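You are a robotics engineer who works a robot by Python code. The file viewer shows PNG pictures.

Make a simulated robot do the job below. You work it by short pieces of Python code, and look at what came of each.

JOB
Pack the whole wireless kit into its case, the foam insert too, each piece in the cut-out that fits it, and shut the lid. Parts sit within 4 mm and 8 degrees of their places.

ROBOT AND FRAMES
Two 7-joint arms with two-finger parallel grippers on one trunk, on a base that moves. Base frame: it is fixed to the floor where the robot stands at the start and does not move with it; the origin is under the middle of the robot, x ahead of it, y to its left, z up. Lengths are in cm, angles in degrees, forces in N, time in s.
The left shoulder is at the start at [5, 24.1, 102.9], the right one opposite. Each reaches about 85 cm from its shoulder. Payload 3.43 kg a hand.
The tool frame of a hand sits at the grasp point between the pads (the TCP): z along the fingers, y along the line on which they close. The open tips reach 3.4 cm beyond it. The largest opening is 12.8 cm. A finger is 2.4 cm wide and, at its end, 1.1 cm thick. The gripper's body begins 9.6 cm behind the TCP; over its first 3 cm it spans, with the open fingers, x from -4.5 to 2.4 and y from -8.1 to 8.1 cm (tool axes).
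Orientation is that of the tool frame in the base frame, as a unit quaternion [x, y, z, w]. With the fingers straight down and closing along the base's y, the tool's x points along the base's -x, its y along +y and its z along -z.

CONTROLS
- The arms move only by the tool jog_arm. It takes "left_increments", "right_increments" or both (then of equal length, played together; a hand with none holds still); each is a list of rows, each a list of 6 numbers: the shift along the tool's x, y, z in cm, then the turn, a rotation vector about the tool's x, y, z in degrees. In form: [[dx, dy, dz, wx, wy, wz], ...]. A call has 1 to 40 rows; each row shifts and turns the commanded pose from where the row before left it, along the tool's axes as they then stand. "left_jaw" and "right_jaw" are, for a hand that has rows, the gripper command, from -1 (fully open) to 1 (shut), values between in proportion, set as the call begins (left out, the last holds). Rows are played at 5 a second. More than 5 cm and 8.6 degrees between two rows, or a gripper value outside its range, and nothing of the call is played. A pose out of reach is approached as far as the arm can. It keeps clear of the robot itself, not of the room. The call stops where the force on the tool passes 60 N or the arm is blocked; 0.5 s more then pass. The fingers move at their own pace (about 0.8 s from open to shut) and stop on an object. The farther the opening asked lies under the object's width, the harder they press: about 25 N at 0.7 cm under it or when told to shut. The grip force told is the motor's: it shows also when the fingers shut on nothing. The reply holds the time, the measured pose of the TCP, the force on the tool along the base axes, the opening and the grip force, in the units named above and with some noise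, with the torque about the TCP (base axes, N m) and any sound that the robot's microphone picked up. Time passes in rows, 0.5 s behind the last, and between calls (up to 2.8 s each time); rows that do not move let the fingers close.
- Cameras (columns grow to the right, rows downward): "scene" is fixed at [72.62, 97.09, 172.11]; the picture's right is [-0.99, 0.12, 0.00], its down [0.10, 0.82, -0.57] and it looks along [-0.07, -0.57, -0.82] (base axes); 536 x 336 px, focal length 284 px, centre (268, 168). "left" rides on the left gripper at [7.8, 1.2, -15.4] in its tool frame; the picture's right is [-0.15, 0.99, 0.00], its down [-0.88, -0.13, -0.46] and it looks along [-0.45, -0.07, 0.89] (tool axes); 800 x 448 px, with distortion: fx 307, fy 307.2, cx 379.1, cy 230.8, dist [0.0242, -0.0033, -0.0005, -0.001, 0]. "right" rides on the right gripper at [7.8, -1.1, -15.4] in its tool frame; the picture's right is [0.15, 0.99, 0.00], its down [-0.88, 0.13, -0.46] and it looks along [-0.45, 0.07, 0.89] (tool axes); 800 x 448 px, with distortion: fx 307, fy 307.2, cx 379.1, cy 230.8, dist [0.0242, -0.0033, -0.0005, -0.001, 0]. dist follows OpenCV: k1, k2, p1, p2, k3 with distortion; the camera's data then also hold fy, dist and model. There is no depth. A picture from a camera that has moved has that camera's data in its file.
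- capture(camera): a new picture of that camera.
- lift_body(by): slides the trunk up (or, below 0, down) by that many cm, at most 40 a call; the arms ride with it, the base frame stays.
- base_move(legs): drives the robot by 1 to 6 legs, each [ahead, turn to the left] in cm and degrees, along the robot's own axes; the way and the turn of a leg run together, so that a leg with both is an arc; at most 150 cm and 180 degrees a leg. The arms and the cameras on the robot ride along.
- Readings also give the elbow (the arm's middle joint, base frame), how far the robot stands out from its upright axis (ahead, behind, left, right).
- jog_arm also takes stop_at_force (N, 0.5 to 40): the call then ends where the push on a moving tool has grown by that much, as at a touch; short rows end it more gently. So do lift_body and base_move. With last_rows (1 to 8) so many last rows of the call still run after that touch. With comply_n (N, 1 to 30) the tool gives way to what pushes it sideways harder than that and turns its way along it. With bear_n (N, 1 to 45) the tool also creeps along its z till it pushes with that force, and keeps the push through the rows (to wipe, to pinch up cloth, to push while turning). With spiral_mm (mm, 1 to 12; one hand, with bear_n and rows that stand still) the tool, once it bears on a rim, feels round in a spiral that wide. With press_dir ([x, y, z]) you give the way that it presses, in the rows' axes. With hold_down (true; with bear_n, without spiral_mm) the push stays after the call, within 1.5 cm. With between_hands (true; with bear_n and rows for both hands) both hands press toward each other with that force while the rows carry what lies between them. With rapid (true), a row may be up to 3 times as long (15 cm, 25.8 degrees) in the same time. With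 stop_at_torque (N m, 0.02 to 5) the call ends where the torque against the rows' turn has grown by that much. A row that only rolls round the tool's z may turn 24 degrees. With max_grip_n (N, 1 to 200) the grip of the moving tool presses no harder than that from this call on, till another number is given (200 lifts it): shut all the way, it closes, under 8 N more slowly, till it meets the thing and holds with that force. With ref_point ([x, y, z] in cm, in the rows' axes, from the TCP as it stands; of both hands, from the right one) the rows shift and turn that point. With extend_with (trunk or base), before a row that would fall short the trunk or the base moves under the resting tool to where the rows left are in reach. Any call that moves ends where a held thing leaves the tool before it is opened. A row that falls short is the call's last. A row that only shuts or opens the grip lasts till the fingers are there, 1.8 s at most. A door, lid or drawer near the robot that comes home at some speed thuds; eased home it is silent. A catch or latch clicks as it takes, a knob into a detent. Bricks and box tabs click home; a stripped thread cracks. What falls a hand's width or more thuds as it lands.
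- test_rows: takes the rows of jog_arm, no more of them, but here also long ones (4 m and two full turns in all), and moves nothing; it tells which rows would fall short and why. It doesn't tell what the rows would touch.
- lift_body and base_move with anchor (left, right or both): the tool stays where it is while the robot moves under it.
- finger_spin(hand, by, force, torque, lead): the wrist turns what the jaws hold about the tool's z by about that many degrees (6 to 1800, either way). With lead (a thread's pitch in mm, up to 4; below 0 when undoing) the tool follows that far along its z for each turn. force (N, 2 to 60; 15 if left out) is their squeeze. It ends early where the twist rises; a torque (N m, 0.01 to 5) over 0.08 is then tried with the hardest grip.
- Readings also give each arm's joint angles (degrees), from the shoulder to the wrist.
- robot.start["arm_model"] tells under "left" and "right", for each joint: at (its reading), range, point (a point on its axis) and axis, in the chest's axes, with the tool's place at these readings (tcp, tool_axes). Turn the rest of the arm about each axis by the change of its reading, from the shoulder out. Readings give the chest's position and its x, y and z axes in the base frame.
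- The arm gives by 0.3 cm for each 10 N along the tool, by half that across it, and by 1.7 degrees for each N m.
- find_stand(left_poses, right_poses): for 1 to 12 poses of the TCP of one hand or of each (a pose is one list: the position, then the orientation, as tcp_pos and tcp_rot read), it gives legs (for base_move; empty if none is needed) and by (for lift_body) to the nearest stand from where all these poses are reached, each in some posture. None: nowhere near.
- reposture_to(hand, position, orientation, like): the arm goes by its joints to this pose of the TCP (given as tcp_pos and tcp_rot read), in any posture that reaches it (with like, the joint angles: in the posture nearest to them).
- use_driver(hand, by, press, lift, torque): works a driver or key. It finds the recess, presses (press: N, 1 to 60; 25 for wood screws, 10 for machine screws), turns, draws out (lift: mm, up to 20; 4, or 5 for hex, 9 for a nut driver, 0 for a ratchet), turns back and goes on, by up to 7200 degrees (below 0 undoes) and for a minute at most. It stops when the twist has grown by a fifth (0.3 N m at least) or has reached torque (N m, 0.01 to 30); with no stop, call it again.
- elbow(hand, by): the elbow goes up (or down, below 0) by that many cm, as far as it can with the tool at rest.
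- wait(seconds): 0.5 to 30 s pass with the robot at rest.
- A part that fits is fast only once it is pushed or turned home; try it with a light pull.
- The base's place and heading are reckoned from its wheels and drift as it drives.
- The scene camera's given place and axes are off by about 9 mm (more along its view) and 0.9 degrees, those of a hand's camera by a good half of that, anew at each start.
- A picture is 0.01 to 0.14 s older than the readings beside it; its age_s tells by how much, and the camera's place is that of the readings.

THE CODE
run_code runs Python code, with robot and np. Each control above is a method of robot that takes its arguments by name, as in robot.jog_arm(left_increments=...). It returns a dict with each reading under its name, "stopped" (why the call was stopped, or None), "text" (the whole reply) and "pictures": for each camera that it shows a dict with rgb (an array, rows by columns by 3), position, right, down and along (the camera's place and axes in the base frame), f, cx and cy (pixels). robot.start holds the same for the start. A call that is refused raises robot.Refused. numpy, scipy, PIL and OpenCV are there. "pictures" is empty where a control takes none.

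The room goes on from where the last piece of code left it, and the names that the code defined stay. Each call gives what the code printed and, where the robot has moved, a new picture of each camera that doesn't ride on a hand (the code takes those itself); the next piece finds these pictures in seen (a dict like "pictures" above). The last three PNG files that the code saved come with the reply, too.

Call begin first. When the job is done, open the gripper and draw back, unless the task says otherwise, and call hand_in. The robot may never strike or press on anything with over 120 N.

Request:
begin()

```text
The code runs in /workdir/runs/start0.
t: 0.0
left_tcp_pos: [31.02, 31.33, 106.98]
left_tcp_rot: [0.0, 1.0, 0.0, 0.0]
left_wrist_force: [-0.3, -0.2, 0.5]
left_moment: [-0.01, -0.03, 0.03]
left_opening: 12.79
left_grasp_force: 0.0
left_joint angles: [1.7, 131.0, 30.1, 109.1, 139.7, -99.7, 34.5]
left_elbow: [6.14, 46.73, 124.0]
right_tcp_pos: [37.07, 4.38, 111.07]
right_tcp_rot: [0.0, 1.0, 0.001, -0.001]
right_wrist_force: [0.1, -0.3, -0.3]
right_moment: [0.02, 0.02, -0.03]
right_opening: 12.81
right_grasp_force: 0.0
right_joint angles: [125.8, -0.8, -75.8, 66.2, -59.8, 114.2, -101.7]
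right_elbow: [29.87, -21.57, 121.35]
trunk travel left (down, up): [-20.0, 20.1]
robot x, y, heading: [-0.17, 0.19, 0.1]
stands out: [41.5, 28.0, 54.3, 29.4]
chest position: [0.02, -0.03, 102.86]
chest axes: [[1.0, 0.0, 0.0], [0.0, 1.0, 0.0], [0.0, 0.0, 1.0]]
at 0 s; pictures: scene
```

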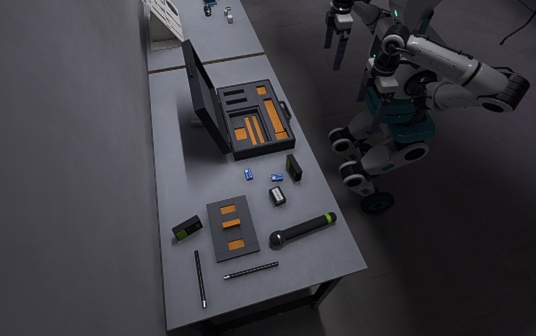

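```python
from PIL import Image
import cv2
print(robot.start.keys())
print(robot.start['arm_model'])
def save(p,name,scale=1,crop=None):
    im=Image.fromarray(p['rgb'])
    if crop: im=im.crop(crop)
    if scale!=1: im=im.resize((int(im.width*scale),int(im.height*scale)),Image.LANCZOS)
    im.save(name)
s=robot.start['pictures']['scene']
save(s,'scene.png',4,(130,20,400,336))
l=robot.capture(camera='left');print(l['text'])
r=robot.capture(camera='right')
save(l['pictures']['left'],'l.png');save(r['pictures']['right'],'r.png')
print({k:v for k,v in l['pictures']['left'].items() if k!='rgb'})
print({k:v for k,v in s.items() if k!='rgb'})
```

```text
dict_keys(['stopped', 'text', 't', 'left_tcp_pos', 'left_tcp_rot', 'left_wrist_force', 'left_moment', 'left_opening', 'left_grasp_force', 'left_joint angles', 'left_elbow', 'right_tcp_pos', 'right_tcp_rot', 'right_wrist_force', 'right_moment', 'right_opening', 'right_grasp_force', 'right_joint angles', 'right_elbow', 'trunk travel left (down, up)', 'robot x, y, heading', 'stands out', 'chest position', 'chest axes', 'pictures', 'arm_model'])
{'left': {'at': [1.73, 130.99, 30.15, 109.13, 139.73, -99.65, 34.52], 'range': [[-66.0, 170.0], [-23.0, 147.0], [-147.0, 147.0], [2.0, 144.0], [-164.0, 164.0], [-115.0, 115.0], [-172.0, 172.0]], 'point': [[5.0, 17.67, 0.0], [5.0, 24.11, 0.0], [4.82, 31.13, 6.1], [6.09, 46.85, 21.14], [14.41, 42.7, 24.25], [30.98, 31.31, 27.67], [30.98, 31.31, 22.17]], 'axis': [[0.0, -1.0, 0.0], [0.9995, 0.0, 0.0302], [0.0198, -0.7548, -0.6557], [0.5217, 0.5673, -0.6372], [-0.8123, 0.5586, -0.1678], [-0.5667, -0.8239, 0.0], [-0.0001, 0.0001, 1.0]], 'slides': [False, False, False, False, False, False, False], 'tcp': [30.98, 31.3, 4.07], 'tool_axes': [[-1.0, 0.0, -0.0001], [0.0, 1.0, -0.0001], [0.0001, -0.0001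, -1.0]]}, 'right': {'at': [125.83, -0.84, -75.78, 66.22, -59.82, 114.16, -101.71], 'range': [[-66.0, 170.0], [-23.0, 147.0], [-147.0, 147.0], [2.0, 144.0], [-164.0, 164.0], [-115.0, 115.0], [-172.0, 172.0]], 'point': [[5.0, -17.68, 0.0], [5.0, -24.12, 0.0], [12.54, -23.98, 5.44], [29.82, -21.72, 18.53], [33.2, -13.91, 23.39], [36.97, 4.31, 31.76], [36.98, 4.32, 26.26]], 'axis': [[0.0, -1.0, 0.0], [0.5853, 0.0, -0.8108], [0.8107, 0.0146, 0.5853], [-0.5645, -0.2456, 0.788], [0.1848, 0.8929, 0.4107], [-0.9792, 0.2028, -0.0002], [0.0006, 0.0015, -1.0]], 'slides': [False, False, False, False, False, False, False], 'tcp': [36.99, 4.34, 8.16], 'tool_axes': [[-1.0, -0.0001, -0.0006], [-0.0001, 1.0, 0.0015], [0.0006, 0.0015, -1.0]]}}
taken
{'position': array([ 23.27,  32.38, 122.26]), 'right': array([ 1.463e-01,  9.892e-01, -5.000e-04]), 'down': array([ 0.8803, -0.13  ,  0.4563]), 'along': array([ 0.4514, -0.0672, -0.8898]), 'f': 307.0, 'cx': 379.1, 'cy': 230.8, 'fy': 307.2, 'dist': array([ 0.0242, -0.0033, -0.0005, -0.001 ,  0.    ]), 'model': 'radial', 'age_s': 0.093}
{'position': array([ 72.62,  97.09, 172.11]), 'right': array([-0.9931,  0.1174,  0.    ]), 'down': array([ 0.0966,  0.8166, -0.5691]), 'along': array([-0.0668, -0.5652, -0.8223]), 'f': 283.6, 'cx': 268.0, 'cy': 168.0, 'age_s': 0.093}
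at 0 s; pictures: scene.png, l.png, r.png
```

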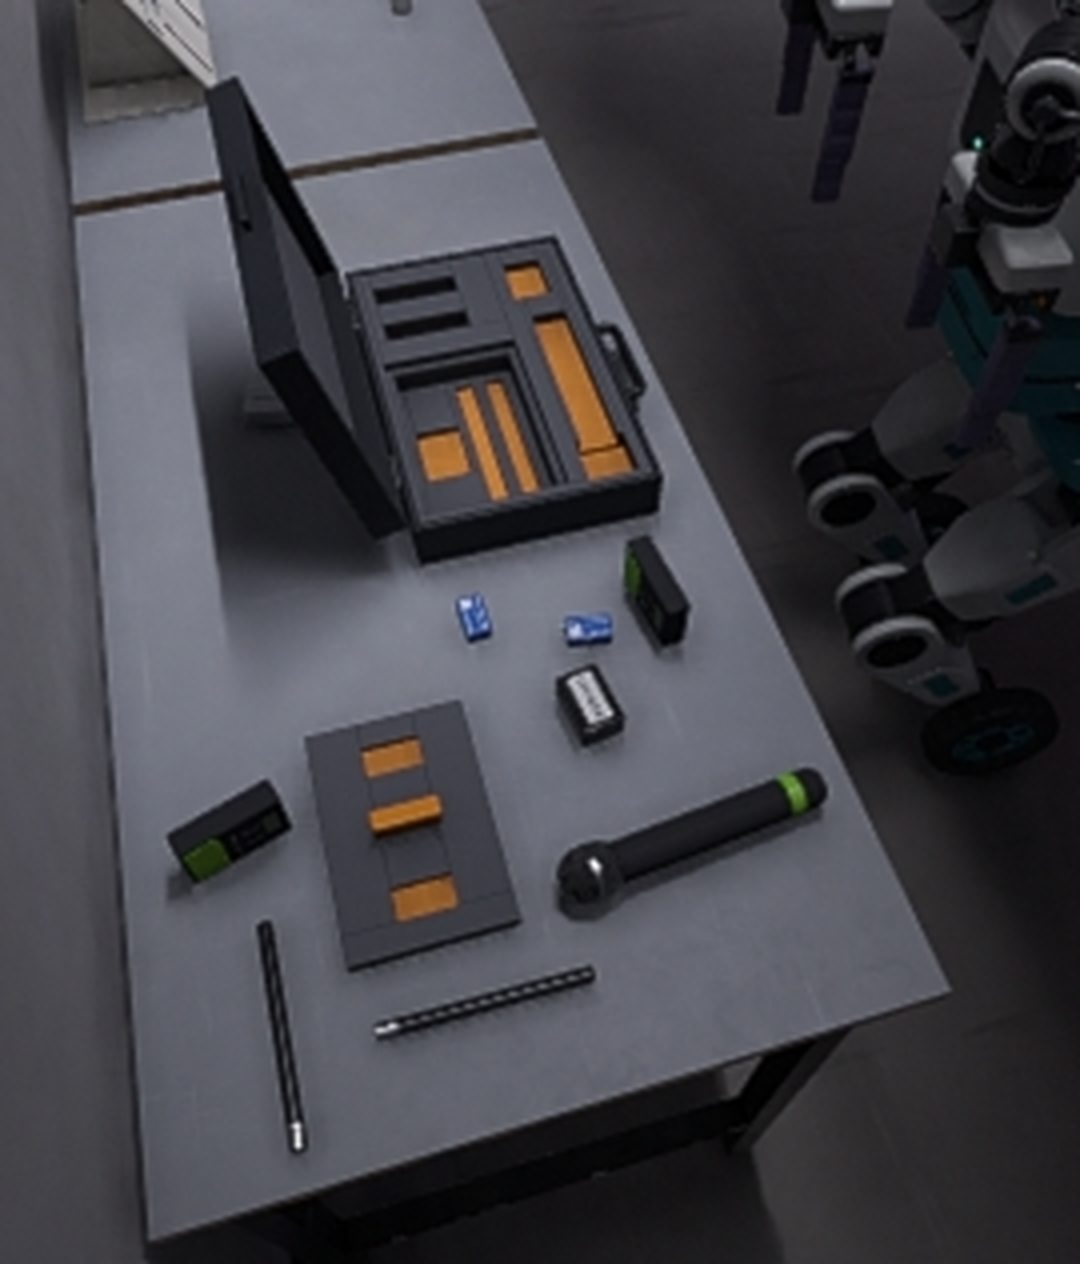

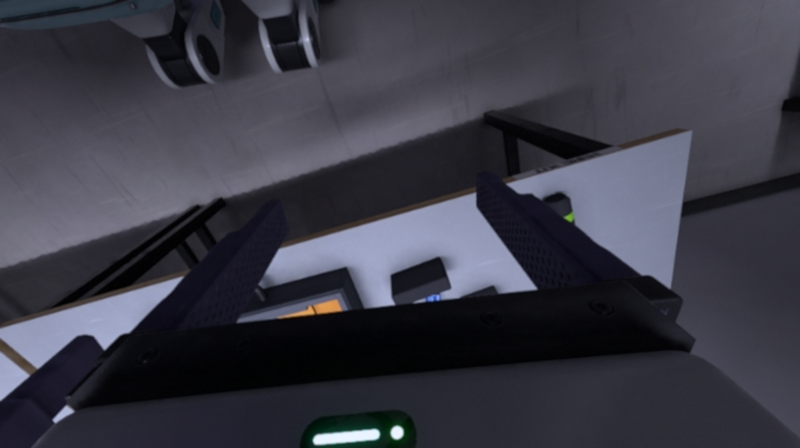

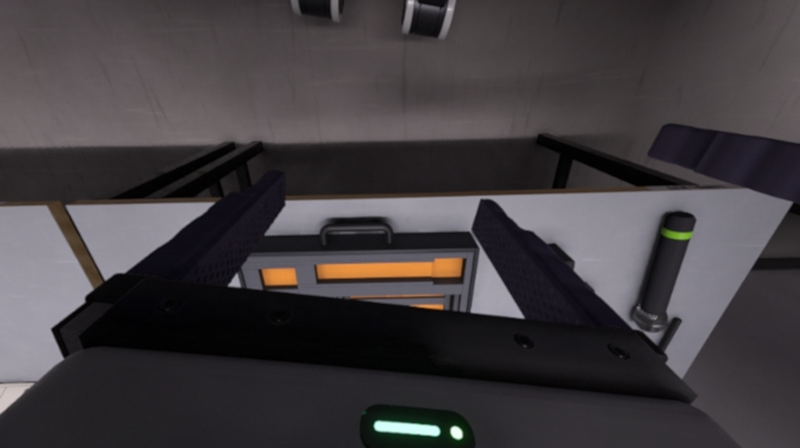

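```python
from scipy.spatial.transform import Rotation as Rot
import json, pickle
np.set_printoptions(precision=2,suppress=True,linewidth=150)
def ray(p,u,v):
    if 'dist' in p:
        K=np.array([[p['f'],0,p['cx']],[0,p['fy'],p['cy']],[0,0,1]])
        x,y=cv2.undistortPoints(np.array([[[u,v]]],float),K,np.array(p['dist']))[0,0]
    else: x,y=(u-p['cx'])/p['f'],(v-p['cy'])/p['f']
    d=np.array(p['right'])*x+np.array(p['down'])*y+np.array(p['along'])
    return np.array(p['position'],float),d/np.linalg.norm(d)
def onz(p,u,v,z):
    o,d=ray(p,u,v); return o+d*(z-o[2])/d[2]
def proj(p,P):
    P=np.atleast_2d(np.array(P,float))-p['position']
    c=np.stack([P@p['right'],P@p['down'],P@p['along']],1)
    if 'dist' in p:
        K=np.array([[p['f'],0,p['cx']],[0,p['fy'],p['cy']],[0,0,1]])
        return cv2.projectPoints(c,np.zeros(3),np.zeros(3),K,np.array(p['dist']))[0][:,0]
    return np.stack([c[:,0]/c[:,2]*p['f']+p['cx'],c[:,1]/c[:,2]*p['f']+p['cy']],1)
def tri(obs):
    A=np.zeros((3,3));b=np.zeros(3);R=[]
    for p,u,v in obs:
        o,d=ray(p,u,v);M=np.eye(3)-np.outer(d,d);A+=M;b+=M@o;R.append((o,M))
    X=np.linalg.solve(A,b)
    return X,[round(float(np.linalg.norm(M@(X-o))),2) for o,M in R]
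L0=l['pictures']['left'];R0=r['pictures']['right'];S0=s
def sc(u,v): return (S0,130+u/4,20+v/4)
print('table corner',tri([sc(948,992),(L0,691,130)]))
print('case corner',tri([sc(659,478),(R0,477,248)]))
for n,uv in dict(tc=(948,992),tc2=(148,1240),te=(538,132),te2=(75,210),casefl=(659,512),casebl=(420,562),mic1=(590,885),mic2=(820,790),ant1a=(380,1032),ant1b=(592,975),ant2a=(265,925),ant2b=(298,1148),ins1=(350,968),ins2=(520,922),ins3=(462,710),bp=(235,840),bp2=(665,625),bat1=(474,620),bat2=(588,632),ps=(592,712)).items():
    print(n,onz(*sc(*uv),75))
```

```text
table corner (array([37.16, 74.94, 76.34]), [0.06, 0.06])
case corner (array([52.53, 22.81, 82.59]), [0.23, 0.23])
tc [36.6  74.66 75.  ]
tc2 [101.57  85.19  75.  ]
te [ 57.23 -50.3   75.  ]
te2 [121.63 -39.88  75.  ]
casefl [51.85 21.14 75.  ]
casebl [78.18 24.86 75.  ]
mic1 [65.09 61.99 75.  ]
mic2 [42.64 55.48 75.  ]
ant1a [83.91 72.3  75.  ]
ant1b [66.   69.77 75.  ]
ant2a [93.51 62.23 75.  ]
ant2b [90.51 80.23 75.  ]
ins1 [86.27 66.79 75.  ]
ins2 [71.57 64.56 75.  ]
ins3 [75.05 43.16 75.  ]
bp [96.4  54.06 75.  ]
bp2 [53.76 35.76 75.  ]
bat1 [73.07 32.87 75.  ]
bat2 [61.68 35.68 75.  ]
ps [62.54 44.86 75.  ]
at 0 s; pictures: none, as the robot has not moved
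```

```python
ST=dict(robot.start)
def upd(r):
    for k,v in r.items():
        if k not in('pictures',): ST[k]=v
    return r
def pose(h): return np.array(ST[h+'_tcp_pos'],float),Rot.from_quat(ST[h+'_tcp_rot'])
RD=Rot.from_quat([0,1,0,0])
def ori(yaw=0,tilt=0,roll=0):
    # tilt>0: fingers point forward (along yaw); roll about forward axis
    return Rot.from_euler('z',yaw,degrees=True)*Rot.from_euler('y',-tilt,degrees=True)*Rot.from_euler('x',roll,degrees=True)*RD
def rows_between(p0,R0,p1,R1,step=4.0,astep=7.5,n=None):
    rv=(R0.inv()*R1).as_rotvec()
    if n is None: n=max(1,int(np.ceil(max(np.linalg.norm(p1-p0)/step,np.degrees(np.linalg.norm(rv))/astep))))
    rows=[]
    for i in range(n):
        Ri=R0*Rot.from_rotvec(rv*i/n)
        rows.append([*map(float,Ri.inv().apply((p1-p0)/n)),*map(float,np.degrees(rv/n))])
    return rows
def path_rows(h,wps,step=4.0,astep=7.5):
    p,R=pose(h);rows=[]
    for q,Q in wps:
        q=p if q is None else np.array(q,float);Q=R if Q is None else Q
        rows+=rows_between(p,R,q,Q,step,astep);p,R=q,Q
    return rows
def brief(h):
    p,R=pose(h)
    z=R.apply([0,0,1]);y=R.apply([0,1,0])
    print(h,'t',ST['t'],'p',p,'z',np.round(z,3).tolist(),'yaw_y',round(float(np.degrees(np.arctan2(y[1],y[0])))-90,1),'F',ST[h+'_wrist_force'],'M',ST[h+'_moment'],'op',ST[h+'_opening'],'g',ST[h+'_grasp_force'],'stop',ST['stopped'])
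def jog(h,rows,jaw=None,**kw):
    a={h+'_increments':rows}
    if jaw is not None:a[h+'_jaw']=jaw
    return upd(robot.jog_arm(**a,**kw))
def go(h,*wps,step=4.0,astep=7.5,jaw=None,quiet=False,**kw):
    rows=path_rows(h,wps,step,astep)
    while rows:
        r=jog(h,rows[:40],jaw,**kw);rows=rows[40:]
        if r['stopped']: print('STOPPED',r['stopped']);break
    if not quiet: brief(h)
    return r
def test(h,*wps):
    rows=path_rows(h,wps,400,170)
    r=robot.test_rows(**{h+'_increments':rows});return r['text']
PICS={}
def cap(h,name=None,scale=1.5):
    p=robot.capture(camera=h)['pictures'][h]
    if name: PICS[name]=p;save(p,name+'.png',scale)
    return p
print(test('right',([48,0,115],ori(9,25))))
print(test('left',([45,45,113],ori(9,25))))
```

```text
every row is in reach
every row is in reach
at 0 s; pictures: scene
```

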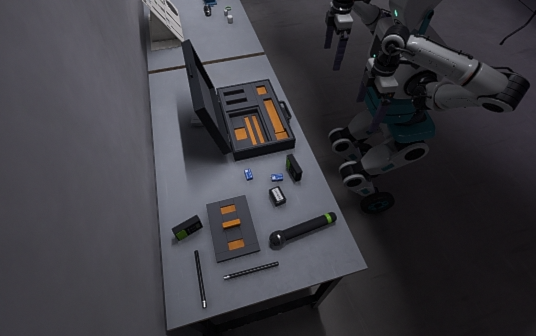

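```python
go('left',([55,50,108],ori(9,15)))
go('right',([58,2,110],ori(9,10)))
cap('left','L1',2);cap('right','R1',2)
```

```text
left t 2.1 p [ 55.06  50.14 107.68] z [0.254, 0.038, -0.967] yaw_y 9.0 F [-0.4, -0.3, 0.4] M [0.03, 0.03, -0.01] op 12.79 g 0.0 stop None
right t 3.6 p [ 53.23   2.51 110.15] z [0.131, 0.022, -0.991] yaw_y 6.9 F [0.1, 0.1, 0.7] M [0.04, -0.01, -0.02] op 12.81 g 0.0 stop None
at 4 s; pictures: scene, L1.png, R1.png
```

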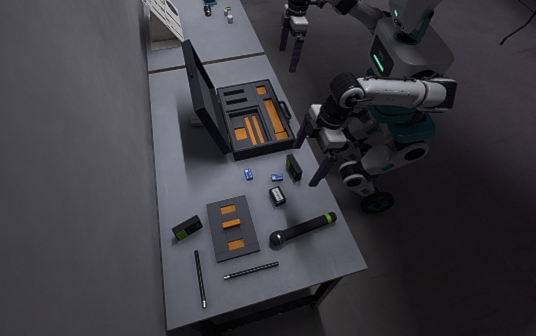

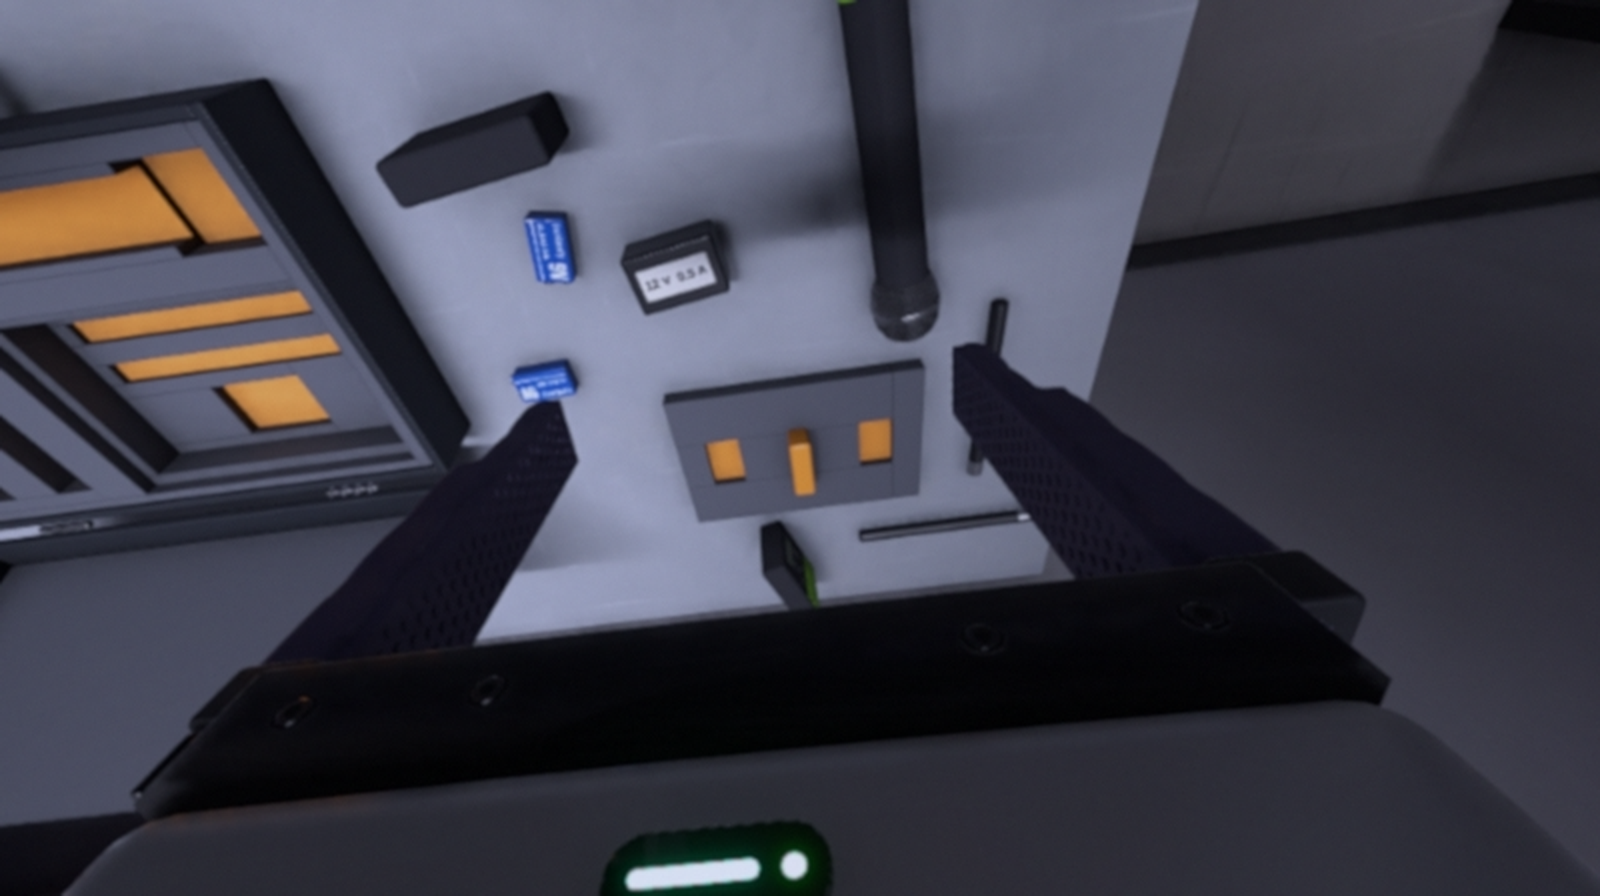

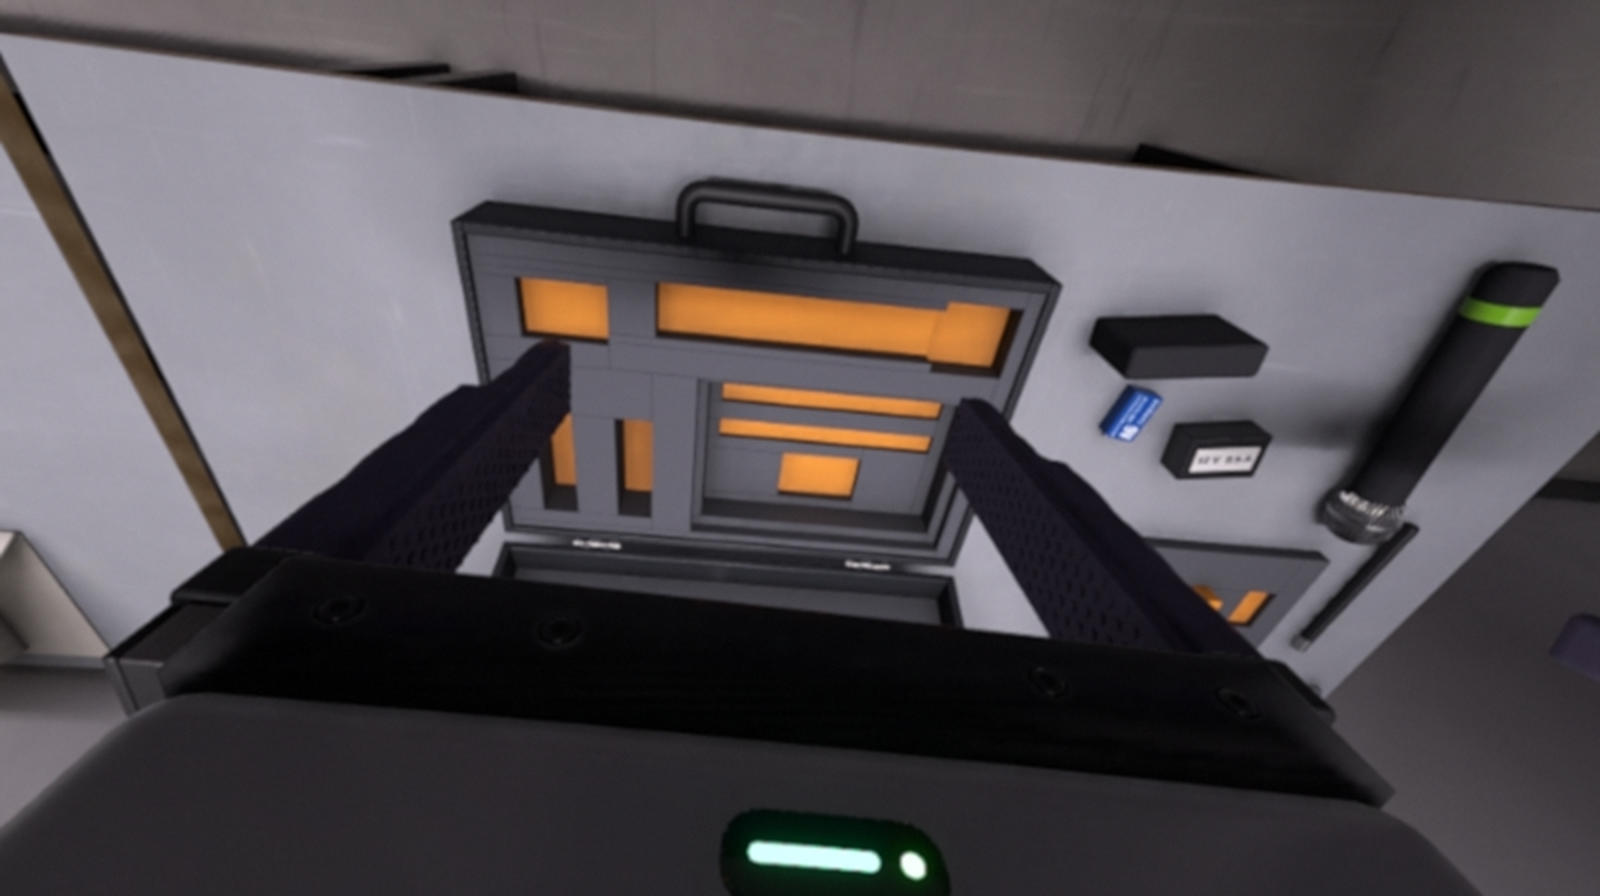

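```python
print(ST['text'])
S1=seen['scene']
im=Image.fromarray((255*(S1['rgb']/255.)**0.6).astype(np.uint8)).crop((290,0,490,230)).resize((1000,1150),Image.LANCZOS);im.save('s.png')
print(robot.find_stand(left_poses=[[96,54,79,*ori(9).as_quat()],[92,71,77,*ori(9).as_quat()]])['text'])
print(robot.find_stand(left_poses=[[96,54,79,*ori(9).as_quat()],[92,71,77,*ori(9).as_quat()],[70,10,80,*ori(9).as_quat()]])['text'])
go('left',([38,45,105],ori(45,-45)))
p=cap('left','L2',1.5)
```

```text
t: 3.6
left_tcp_pos: [55.05, 50.11, 107.72]
left_tcp_rot: [-0.079, 0.988, 0.011, 0.131]
left_wrist_force: [0.0, 1.1, -0.6]
left_moment: [-0.03, 0.03, 0.02]
left_opening: 12.79
left_grasp_force: 0.0
left_joint angles: [-36.5, 139.8, 32.6, 46.6, 128.2, -90.0, 0.5]
left_elbow: [20.61, 43.22, 121.5]
right_tcp_pos: [53.23, 2.51, 110.15]
right_tcp_rot: [-0.06, 0.996, 0.007, 0.066]
right_wrist_force: [0.1, 0.1, 0.7]
right_moment: [0.04, -0.01, -0.02]
right_opening: 12.81
right_grasp_force: 0.0
right_joint angles: [124.9, -13.9, -93.5, 23.8, -68.3, 109.2, -146.0]
right_elbow: [29.27, -14.81, 119.77]
right hand out of reach, approached as far as the arm can: row 5 (row 5: the arm would meet the robot's body; short by 1.2 cm and 1.0 degrees)
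right joints allow a turn about the tool's z of: [0.0, -20.0]
trunk travel left (down, up): [-20.0, 20.1]
robot x, y, heading: [-0.17, 0.19, 0.1]
stands out: [58.1, 28.0, 58.2, 30.3]
chest position: [0.01, -0.04, 102.9]
chest axes: [[1.0, 0.0, 0.0002], [0.0, 1.0, 0.0001], [-0.0002, -0.0001, 1.0]]
legs: [[0.0, 59.0], [43.73, 0.0], [0.0, -119.0]]
by: -10.0
legs: [[0.0, 59.0], [43.73, 0.0], [0.0, -119.0]]
by: -10.0
left t 5.0 p [ 47.07  47.59 106.57] z [-0.154, -0.16, -0.975] yaw_y 25.1 F [-0.5, 0.5, -0.9] M [-0.02, -0.02, 0.0] op 12.79 g 0.0 stop None
at 5 s; pictures: scene, s.png, L2.png
```

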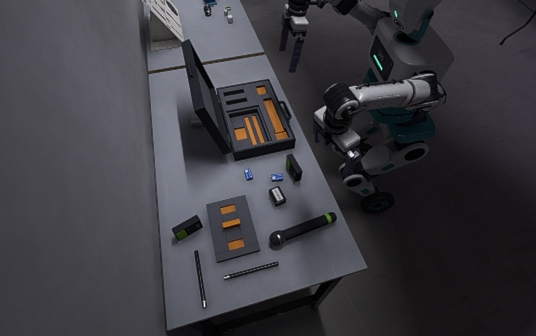

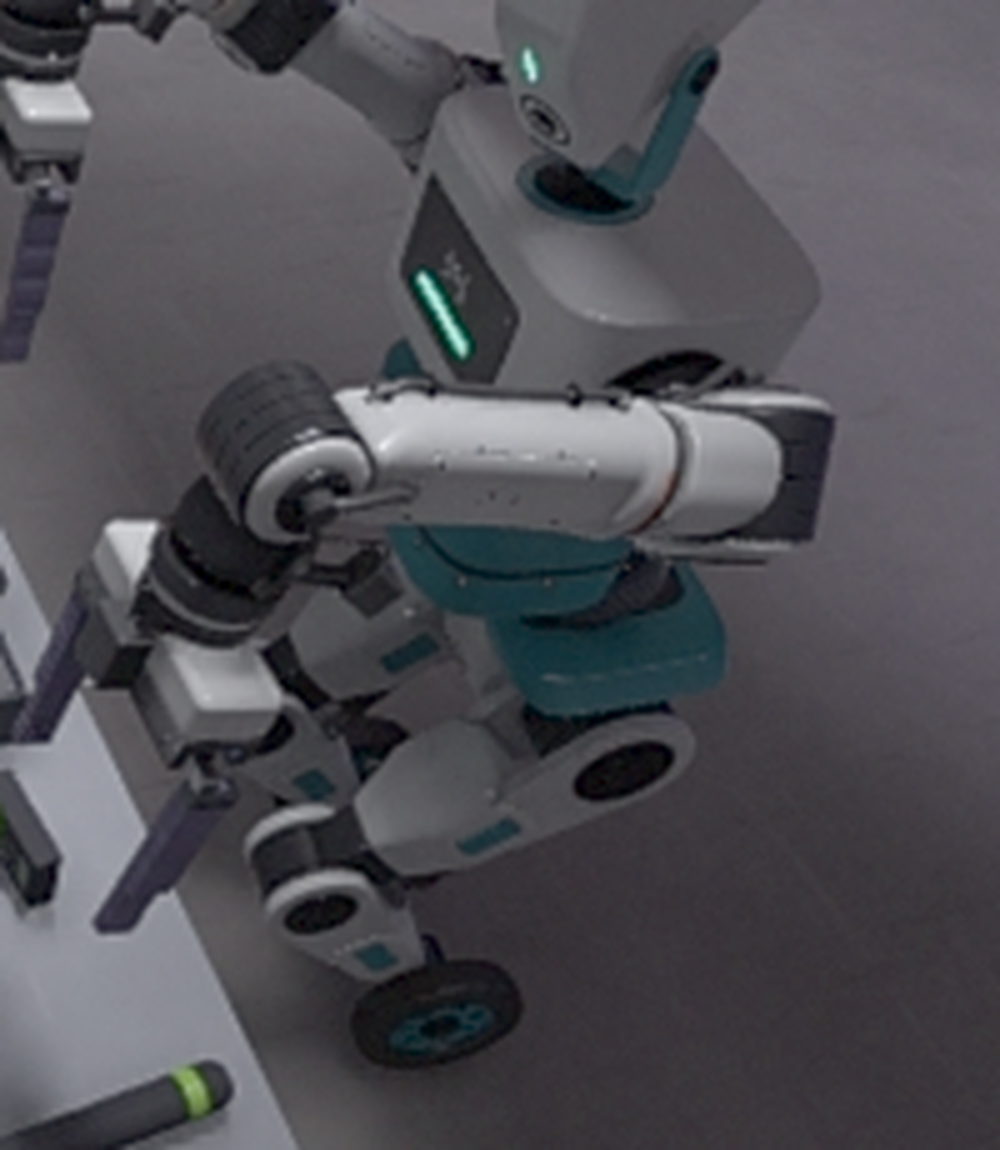

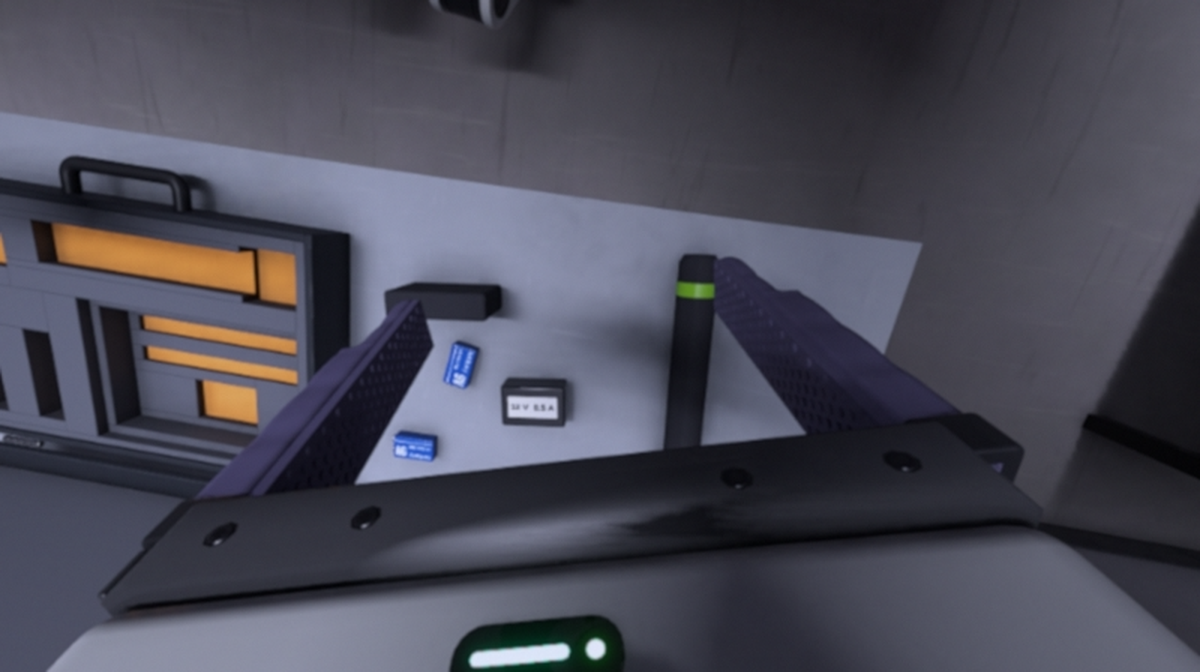

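```python
from scipy.optimize import least_squares
AM=robot.start['arm_model']
def fk(h,q):
    m=AM[h];R=np.eye(3);t=np.zeros(3);pts=[]
    for i in range(7):
        a=np.array(m['axis'][i]);a=a/np.linalg.norm(a);p=np.array(m['point'][i])
        pts.append(R@p+t)
        Ri=Rot.from_rotvec(a*np.radians(q[i]-m['at'][i])).as_matrix()
        t=R@(p-Ri@p)+t;R=R@Ri
    return R@np.array(m['tcp'])+t,Rot.from_matrix(R@np.array(m['tool_axes']).T),np.array(pts)
def chest(): return np.array(ST['chest position']),Rot.from_matrix(np.array(ST['chest axes']).T)
def ik(h,P,Q,q0,ch=None,w=0.01):
    c,C=ch or chest();Pl=C.inv().apply(np.array(P)-c);Ql=C.inv()*Q
    rg=np.array(AM[h]['range'])
    q0=np.clip(q0,rg[:,0]+3,rg[:,1]-3)
    def f(q):
        p,R,_=fk(h,q);return np.r_[p-Pl,(R*Ql.inv()).as_rotvec()*30,w*(q-q0)/10]
    s=least_squares(f,q0,bounds=(rg[:,0]+2,rg[:,1]-2),max_nfev=60)
    return s.x,float(np.linalg.norm(s.fun[:6])),C.apply(fk(h,s.x)[2][3])+c
p,R,_=fk('left',ST['left_joint angles']);c,C=chest();print(C.apply(p)+c,ST['left_tcp_pos'])
TH=9.1
def uv(P):
    P=np.array(P,float);return Rot.from_euler('z',-TH,degrees=True).apply(P)
def xy(P): return Rot.from_euler('z',TH,degrees=True).apply(np.array(P,float))
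def s2(u,v): return (S1,290+u/5,v/5)
for z in (8,10,12):print('wheel',z,onz(*s2(438,1028),z))
for z in (25,30,35,40):print('knee',z,onz(*s2(322,910),z))
for z in (50,55,60,65):print('hip',z,onz(*s2(625,770),z))
print('leg',uv(onz(*sc(742,1148),0)))
print('leg L0', uv(tri([(L0,486,116),(R0,539,137)])[0]),tri([(L0,486,116),(R0,539,137)]))
print('leg R', uv(tri([(L0,222,201),(R0,261,144)])[0]),uv(tri([(L0,197,207),(R0,232,145)])[0]))
print('legtop',uv(onz(*sc(850,1030),60)),uv(onz(*sc(850,1030),50)))
print('edge',[uv(onz(PICS['R1'],u/2,v/2,76)) for u,v in[(0,35),(800,118),(1598,210)]])
```

```text
[ 46.95  47.61 106.65] [47.07, 47.59, 106.57]
wheel 8 [-7.41 21.86  8.  ]
wheel 10 [-6.43 22.77 10.  ]
wheel 12 [-5.46 23.69 12.  ]
knee 25 [ 9.55 12.48 25.  ]
knee 30 [11.69 15.35 30.  ]
knee 35 [13.84 18.23 35.  ]
knee 40 [15.98 21.1  40.  ]
hip 50 [-17.53  13.35  50.  ]
hip 55 [-13.84  16.78  55.  ]
hip 60 [-10.15  20.21  60.  ]
hip 65 [-6.45 23.63 65.  ]
leg [54.8  66.55  0.  ]
leg L0 [53.55 61.85  0.33] (array([43.09, 69.54,  0.33]), [0.33, 0.33])
leg R [ 53.88 -47.95   2.9 ] [ 53.71 -59.34   2.74]
legtop [52.49 66.05 60.  ] [49.4  64.42 50.  ]
edge [array([ 49.31, -55.15,  76.  ]), array([47.72, -3.96, 76.  ]), array([47.7, 53.6, 76. ])]
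at 5 s; pictures: none, as the robot has not moved
```

```python
print('left obstacle',uv(onz(PICS['L2'],1090/1.5,420/1.5,0)),uv(onz(PICS['L2'],1040/1.5,530/1.5,0)),uv(onz(PICS['L2'],1199/1.5,480/1.5,0)))
def ikall(h,P,Q,ch=None,n=25):
    rg=np.array(AM[h]['range']);out=[];rs=np.random.RandomState(0)
    for i in range(n):
        q,e,el=ik(h,P,Q,rs.uniform(rg[:,0],rg[:,1]),ch,w=0.001)
        if e<0.1: out.append((min((q-rg[:,0]).min(),(rg[:,1]-q).min()),q,el))
    return sorted(out,key=lambda x:-x[0])
ch=(xy([21,10,108]),Rot.from_euler('z',TH-90,degrees=True))
for P,yaw in [([70,0,80],0),([70,0,80],90),([70,0,80],-90),([85,30,80],0)]:
    print(P,yaw)
    for m,q,el in ikall('left',xy(P),ori(TH+yaw),ch,16)[:5]: print('  ',round(m),q.round(),uv(el).round())
print('right')
for m,q,el in ikall('right',[30,-28,98],ori(0,20),None,16)[:6]: print('  ',round(m),q.round(),el.round())
print(ST['left_joint angles'],ST['right_joint angles'])
```

```text
left obstacle [ 83.   165.46   0.  ] [115.92 166.77   0.  ] [ 94.03 195.28   0.  ]
[70, 0, 80] 0
   6 [ 79.  10.  98. 138. -78. -94. -58.] [ 53. -24. 102.]
   6 [  72.   10.   96.  138.  -75. -101.  -57.] [ 52. -24.  98.]
   6 [103.  15. 103. 138.  94.  70. 118.] [ 55. -24. 114.]
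   6 [110.  17. 104. 138.  91.  62. 118.] [ 56. -23. 118.]
   6 [146.  26. 106. 138.  74.  27. 124.] [ 60. -11. 130.]
[70, 0, 80] 90
   6 [ 83.  11.  99. 138. -80. -90.  31.] [ 53. -25. 104.]
   6 [ 81.  11.  99. 138. -79. -92.  31.] [ 53. -25. 103.]
   6 [  67.    9.   95.  138.  -73. -106.   34.] [ 52. -23.  96.]
   6 [  95.   13.  102.  138.   96.   78. -151.] [ 54. -25. 110.]
   6 [ 157.   29.  106.  138.   60.   17. -135.] [ 62.  -6. 132.]
[70, 0, 80] -90
   6 [ 163.   30.  105.  138. -135.  -13. -121.] [ 62.  -3. 133.]
   6 [ 108.   16.  104.  138.  -88.  -64. -152.] [ 56. -23. 117.]
   6 [  76.   10.   97.  138.  -77.  -97. -148.] [ 52. -24. 100.]
   6 [107.  16. 104. 138.  92.  65.  28.] [ 55. -23. 116.]
   6 [117.  18. 105. 138.  89.  55.  28.] [ 57. -21. 121.]
[85, 30, 80] 0
   38 [121.  80.  73.  86. -96. -77. -76.] [ 76.   2. 110.]
   38 [117.  80.  76.  86.  84.  77. 104.] [ 76.   2. 110.]
   34 [ 94.  80.  95.  86. -91. -81. -76.] [ 76.   2. 108.]
   32 [ 82.  80. 104.  86. -89. -83. -76.] [ 76.   2. 107.]
   7 [  -8.  110. -140.   86. -115.  -61.  -71.] [ 75.   5. 117.]
right
   4 [ 16. 120.  22. 140. 122. -78.  53.] [  2. -51. 119.]
   4 [  24.  141.    6.  140.  -45.   60. -142.] [ -3. -43. 126.]
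   4 [  12.  116.   27.  140.  -60.   81. -124.] [  4. -52. 117.]
   4 [ 104.   74.  -56.  140.  -69.  109. -111.] [ 14. -54. 106.]
   2 [  93.   72.  -44.  140.  -69.  113. -109.] [ 16. -53. 105.]
   2 [  93.   72.  -44.  140.  -69.  113. -109.] [ 16. -53. 105.]
[-42.4, 146.0, 19.9, 33.0, 146.8, -115.6, 7.9] [125.0, -14.1, -93.6, 23.3, -68.4, 109.3, -146.2]
at 5 s; pictures: none, as the robot has not moved
```

```python
r=upd(robot.lift_body(by=10));print(r['stopped'],ST['chest position']);brief('left')
for h,P,Q,like in [('left',[20,52,108],ori(90),[100,50,90,110,-90,-80,-60]),('right',[30,-38,100],ori(-20),[100,50,-90,110,90,80,60])]:
    q,e,el=ik(h,P,Q,np.array(like,float),w=0.001);print(h,q,e,el)
    for m,q,el in ikall(h,P,Q,None,16)[:6]: print('  ',round(m),q.round(),el.round())
```

```text
the arm was blocked (arm near the robot's body); the commanded pose is now the measured one [-0.13, 0.03, 104.32]
left t 6.0 p [ 47.13  47.62 108.08] z [-0.154, -0.16, -0.975] yaw_y 25.1 F [0.3, 0.2, -0.1] M [0.04, -0.04, -0.01] op 12.79 g 0.0 stop the arm was blocked (arm near the robot's body); the commanded pose is now the measured one
left [ 117.      2.69   56.82  101.18 -125.33 -111.88  -29.07] 2.351951924604568e-06 [ 31.89  27.26 119.35]
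   8 [123.  -1.  62. 101.  51. 107. 155.] [ 30.  26. 122.]
   7 [ 121.    0.   60.  101. -128. -108.  -26.] [ 31.  26. 121.]
   4 [ 166.   -6.  105.  101.   15.   81. -167.] [ 13.  23. 134.]
   3 [  36.  144.  -27.  101.  -45.  100. -105.] [ -8.  43. 125.]
   2 [ 116.    3.   56.  101. -125. -113.  -30.] [ 32.  28. 119.]
   2 [ 45. 128. -19. 101. -55. 113. -93.] [ -7.  49. 119.]
right [ 14.76 137.69  -4.04 118.6  137.46 -80.85  36.27] 2.547239799206966e-05 [  0.97 -45.07 126.9 ]
   22 [ 15. 125.   4. 119. 129. -90.  45.] [  2. -49. 122.]
   19 [  13.  119.    9.  119.  -54.   96. -131.] [  3. -51. 120.]
   11 [   7.  109.   21.  119.  -59.  104. -125.] [  5. -53. 115.]
   6 [  -2.  104.   33.  119.  119. -109.   58.] [  7. -54. 113.]
   5 [  -4.  104.   36.  119.  -61.  110. -122.] [  7. -54. 113.]
   5 [  -6.  103.   38.  119.  -62.  110. -121.] [  7. -54. 112.]
at 6 s; pictures: scene
```

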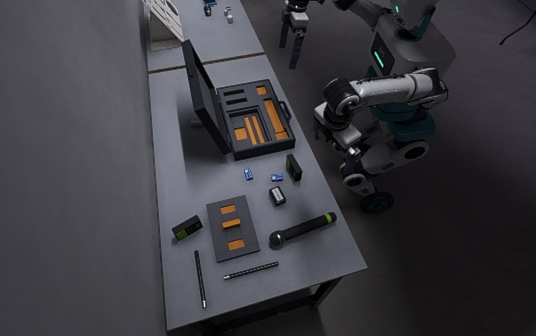

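```python
print(ST['text'])
def repo(h,P,Q,like=None):
    a=dict(hand=h,position=[float(x) for x in P],orientation=[float(x) for x in Q.as_quat()])
    if like is not None:a['like']=[float(x) for x in like]
    r=upd(robot.reposture_to(**a));brief(h);print(ST[h+'_joint angles'],ST[h+'_elbow']);return r
print(test('right',([38,-30,105],ori(-10))))
go('right',([45,-15,110],ori(0)),([38,-30,105],ori(-10)));print(ST['text'])
```

```text
t: 6.0
left_tcp_pos: [47.13, 47.62, 108.08]
left_tcp_rot: [-0.212, 0.971, -0.062, -0.093]
left_wrist_force: [0.3, 0.2, -0.1]
left_moment: [0.04, -0.04, -0.01]
left_opening: 12.79
left_grasp_force: 0.0
left_joint angles: [-42.1, 146.6, 17.7, 33.2, 148.7, -115.1, 7.4]
left_elbow: [23.75, 40.69, 122.3]
right_tcp_pos: [53.2, 2.52, 111.58]
right_tcp_rot: [-0.062, 0.996, 0.008, 0.066]
right_wrist_force: [0.1, -0.3, 1.0]
right_moment: [-0.01, 0.0, -0.03]
right_opening: 12.81
right_grasp_force: 0.0
right_joint angles: [125.5, -13.5, -95.5, 24.5, -66.2, 108.6, -145.8]
right_elbow: [29.24, -14.99, 121.14]
trunk travel left (down, up): [-21.2, 18.9]
robot x, y, heading: [-0.16, 0.19, 0.1]
stands out: [56.5, 28.0, 57.1, 30.2]
chest position: [-0.13, 0.03, 104.32]
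chest axes: [[1.0, 0.0, 0.0007], [0.0, 1.0, 0.0002], [-0.0007, -0.0002, 1.0]]
stops so far: 1
stopped: the arm was blocked (arm near the robot's body); the commanded pose is now the measured one
every row is in reach
right t 8.5 p [ 38.02 -30.09 104.88] z [0.004, -0.0, -1.0] yaw_y -10.2 F [-0.2, -0.3, 0.2] M [-0.04, 0.03, 0.0] op 12.81 g 0.1 stop None
t: 8.5
left_tcp_pos: [47.19, 47.54, 107.87]
left_tcp_rot: [-0.212, 0.971, -0.062, -0.093]
left_wrist_force: [0.3, 0.2, 0.2]
left_moment: [-0.01, 0.01, 0.01]
left_opening: 12.79
left_grasp_force: 0.1
left_joint angles: [-42.3, 146.7, 17.7, 32.5, 148.7, -115.5, 7.2]
left_elbow: [24.06, 40.64, 121.99]
right_tcp_pos: [38.02, -30.09, 104.88]
right_tcp_rot: [0.089, 0.996, 0.0, 0.002]
right_wrist_force: [-0.2, -0.3, 0.2]
right_moment: [-0.04, 0.03, 0.0]
right_opening: 12.81
right_grasp_force: 0.1
right_joint angles: [139.0, 57.5, -106.0, 102.5, -59.0, 109.4, -123.2]
right_elbow: [17.37, -49.05, 117.48]
right joints allow a turn about the tool's z of: [310.0, -50.0]
trunk travel left (down, up): [-21.2, 18.9]
robot x, y, heading: [-0.17, 0.19, 0.1]
stands out: [55.5, 28.0, 57.2, 56.0]
chest position: [0.04, 0.02, 104.07]
chest axes: [[1.0, 0.0001, -0.0001], [-0.0001, 1.0, 0.0], [0.0001, 0.0, 1.0]]
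stops so far: 1
at 9 s; pictures: scene
```

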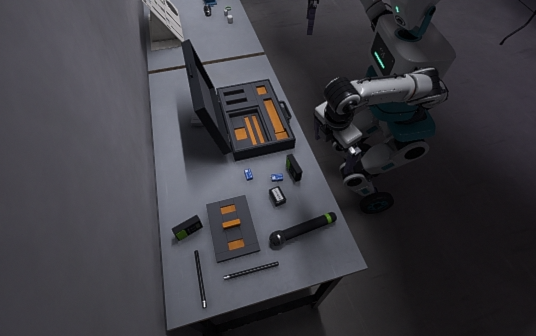

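```python
go('left',([40,48,108],ori(20)))
r=upd(robot.lift_body(by=9));print(r['stopped'],ST['chest position']);brief('left')
q,e,el=ik('left',[8,62,106],ori(90),np.array([110,60,80,100,-90,-80,-60.]),w=0.001);print(q,e,el)
for m,q1,el in ikall('left',[8,62,106],ori(90),None,20)[:8]: print('  ',round(m),q1.round(),el.round())
```

```text
left t 9.5 p [ 39.86  48.06 108.03] z [-0.002, 0.002, -1.0] yaw_y 19.9 F [0.0, -0.1, -0.3] M [0.05, 0.03, 0.0] op 12.79 g 0.1 stop None
None [0.03, 0.01, 113.16]
left t 11.2 p [ 39.69  47.98 117.15] z [-0.002, 0.002, -1.0] yaw_y 19.9 F [0.8, 0.6, -0.2] M [0.0, -0.02, -0.01] op 12.79 g 0.1 stop None
[ 113.39   29.28   64.    102.24 -113.02  -98.59  -47.94] 1.7057944485124838e-05 [ 28.7   40.85 124.34]
   30 [133.  22.  72. 102.  52.  82. 142.] [ 25.  38. 133.]
   27 [138.  21.  74. 102.  47.  78. 145.] [ 24.  37. 135.]
   23 [ 121.   26.   67.  102. -118.  -92.  -45.] [ 28.  40. 128.]
   20 [117.  28.  65. 102.  64.  95. 134.] [ 28.  40. 126.]
   11 [108.  32.  62. 102.  71. 104. 130.] [ 29.  42. 122.]
   11 [ 108.   32.   62.  102. -109. -104.  -50.] [ 29.  42. 122.]
   9 [  73.  138.  -58.  102.  -73.  106. -120.] [-16.  46. 121.]
   5 [  65.  142.  -59.  102.  -67.   99. -123.] [-16.  44. 124.]
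at 11 s; pictures: scene
```

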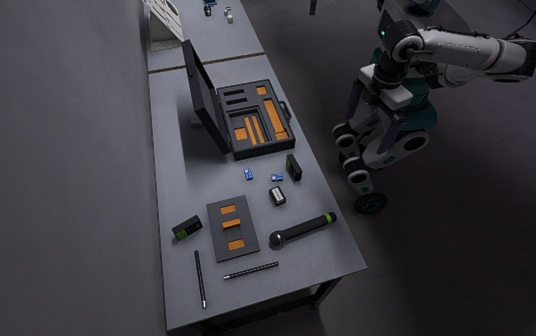

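```python
repo('left',[8,62,110],ori(90),[125,25,68,102,-120,-90,-45])
print(ST['stands out'])
```

```text
left t 20.0 p [  7.99  61.94 110.04] z [0.001, 0.004, -1.0] yaw_y 90.0 F [0.5, 0.5, -0.4] M [0.02, -0.01, -0.03] op 12.79 g 0.0 stop None
[129.2, 23.1, 64.0, 97.8, -126.1, -92.0, -39.9] [25.79, 38.03, 131.45]
[42.7, 28.0, 66.7, 56.0]
at 20 s; pictures: scene
```

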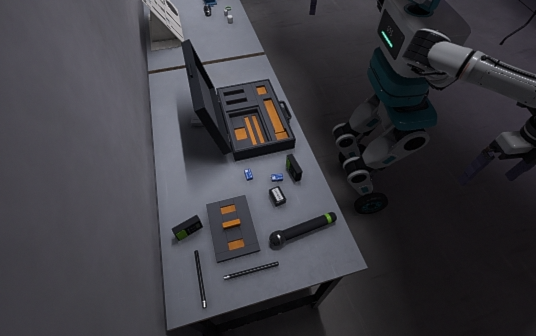

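```python
go('left',([3,55,111],ori(90)))
r=upd(robot.base_move(legs=[[0,59.0],[32.6,0],[0,-140.0]]));print(r['text'])
print(uv([*ST['robot x, y, heading'][:2],0]),uv(ST['left_tcp_pos']))
cap('left','L3',2);
```

```text
left t 21.1 p [  3.11  54.95 111.13] z [0.004, -0.001, -1.0] yaw_y -269.8 F [-1.2, -0.4, 0.0] M [0.03, -0.02, -0.01] op 12.79 g 0.1 stop None
t: 31.5
left_tcp_pos: [71.13, 32.05, 111.02]
left_tcp_rot: [-0.062, 0.998, 0.0, -0.003]
left_wrist_force: [-0.1, 1.0, 0.4]
left_moment: [0.0, -0.02, 0.01]
left_opening: 12.79
left_grasp_force: 0.0
left_joint angles: [132.4, 18.1, 55.9, 111.0, -133.4, -89.8, -51.7]
left_elbow: [54.59, 7.08, 133.63]
right_tcp_pos: [-8.84, -13.4, 113.94]
right_tcp_rot: [0.724, 0.69, -0.001, 0.002]
right_wrist_force: [0.1, 0.2, -0.1]
right_moment: [-0.03, -0.03, -0.01]
right_opening: 12.81
right_grasp_force: 0.1
right_joint angles: [139.3, 57.5, -106.4, 102.6, -58.8, 109.2, -123.2]
right_elbow: [-30.43, 4.45, 126.55]
trunk travel left (down, up): [-30.2, 9.9]
robot x, y, heading: [16.01, 28.08, -82.5]
stands out: [42.6, 28.0, 59.9, 56.0]
chest position: [16.11, 28.02, 113.15]
chest axes: [[0.128, -0.9918, 0.0], [0.9918, 0.128, 0.0001], [-0.0001, 0.0, 1.0]]
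stops so far: 1
[20.25 25.19  0.  ] [ 75.3   20.4  111.02]
at 32 s; pictures: scene, L3.png
```

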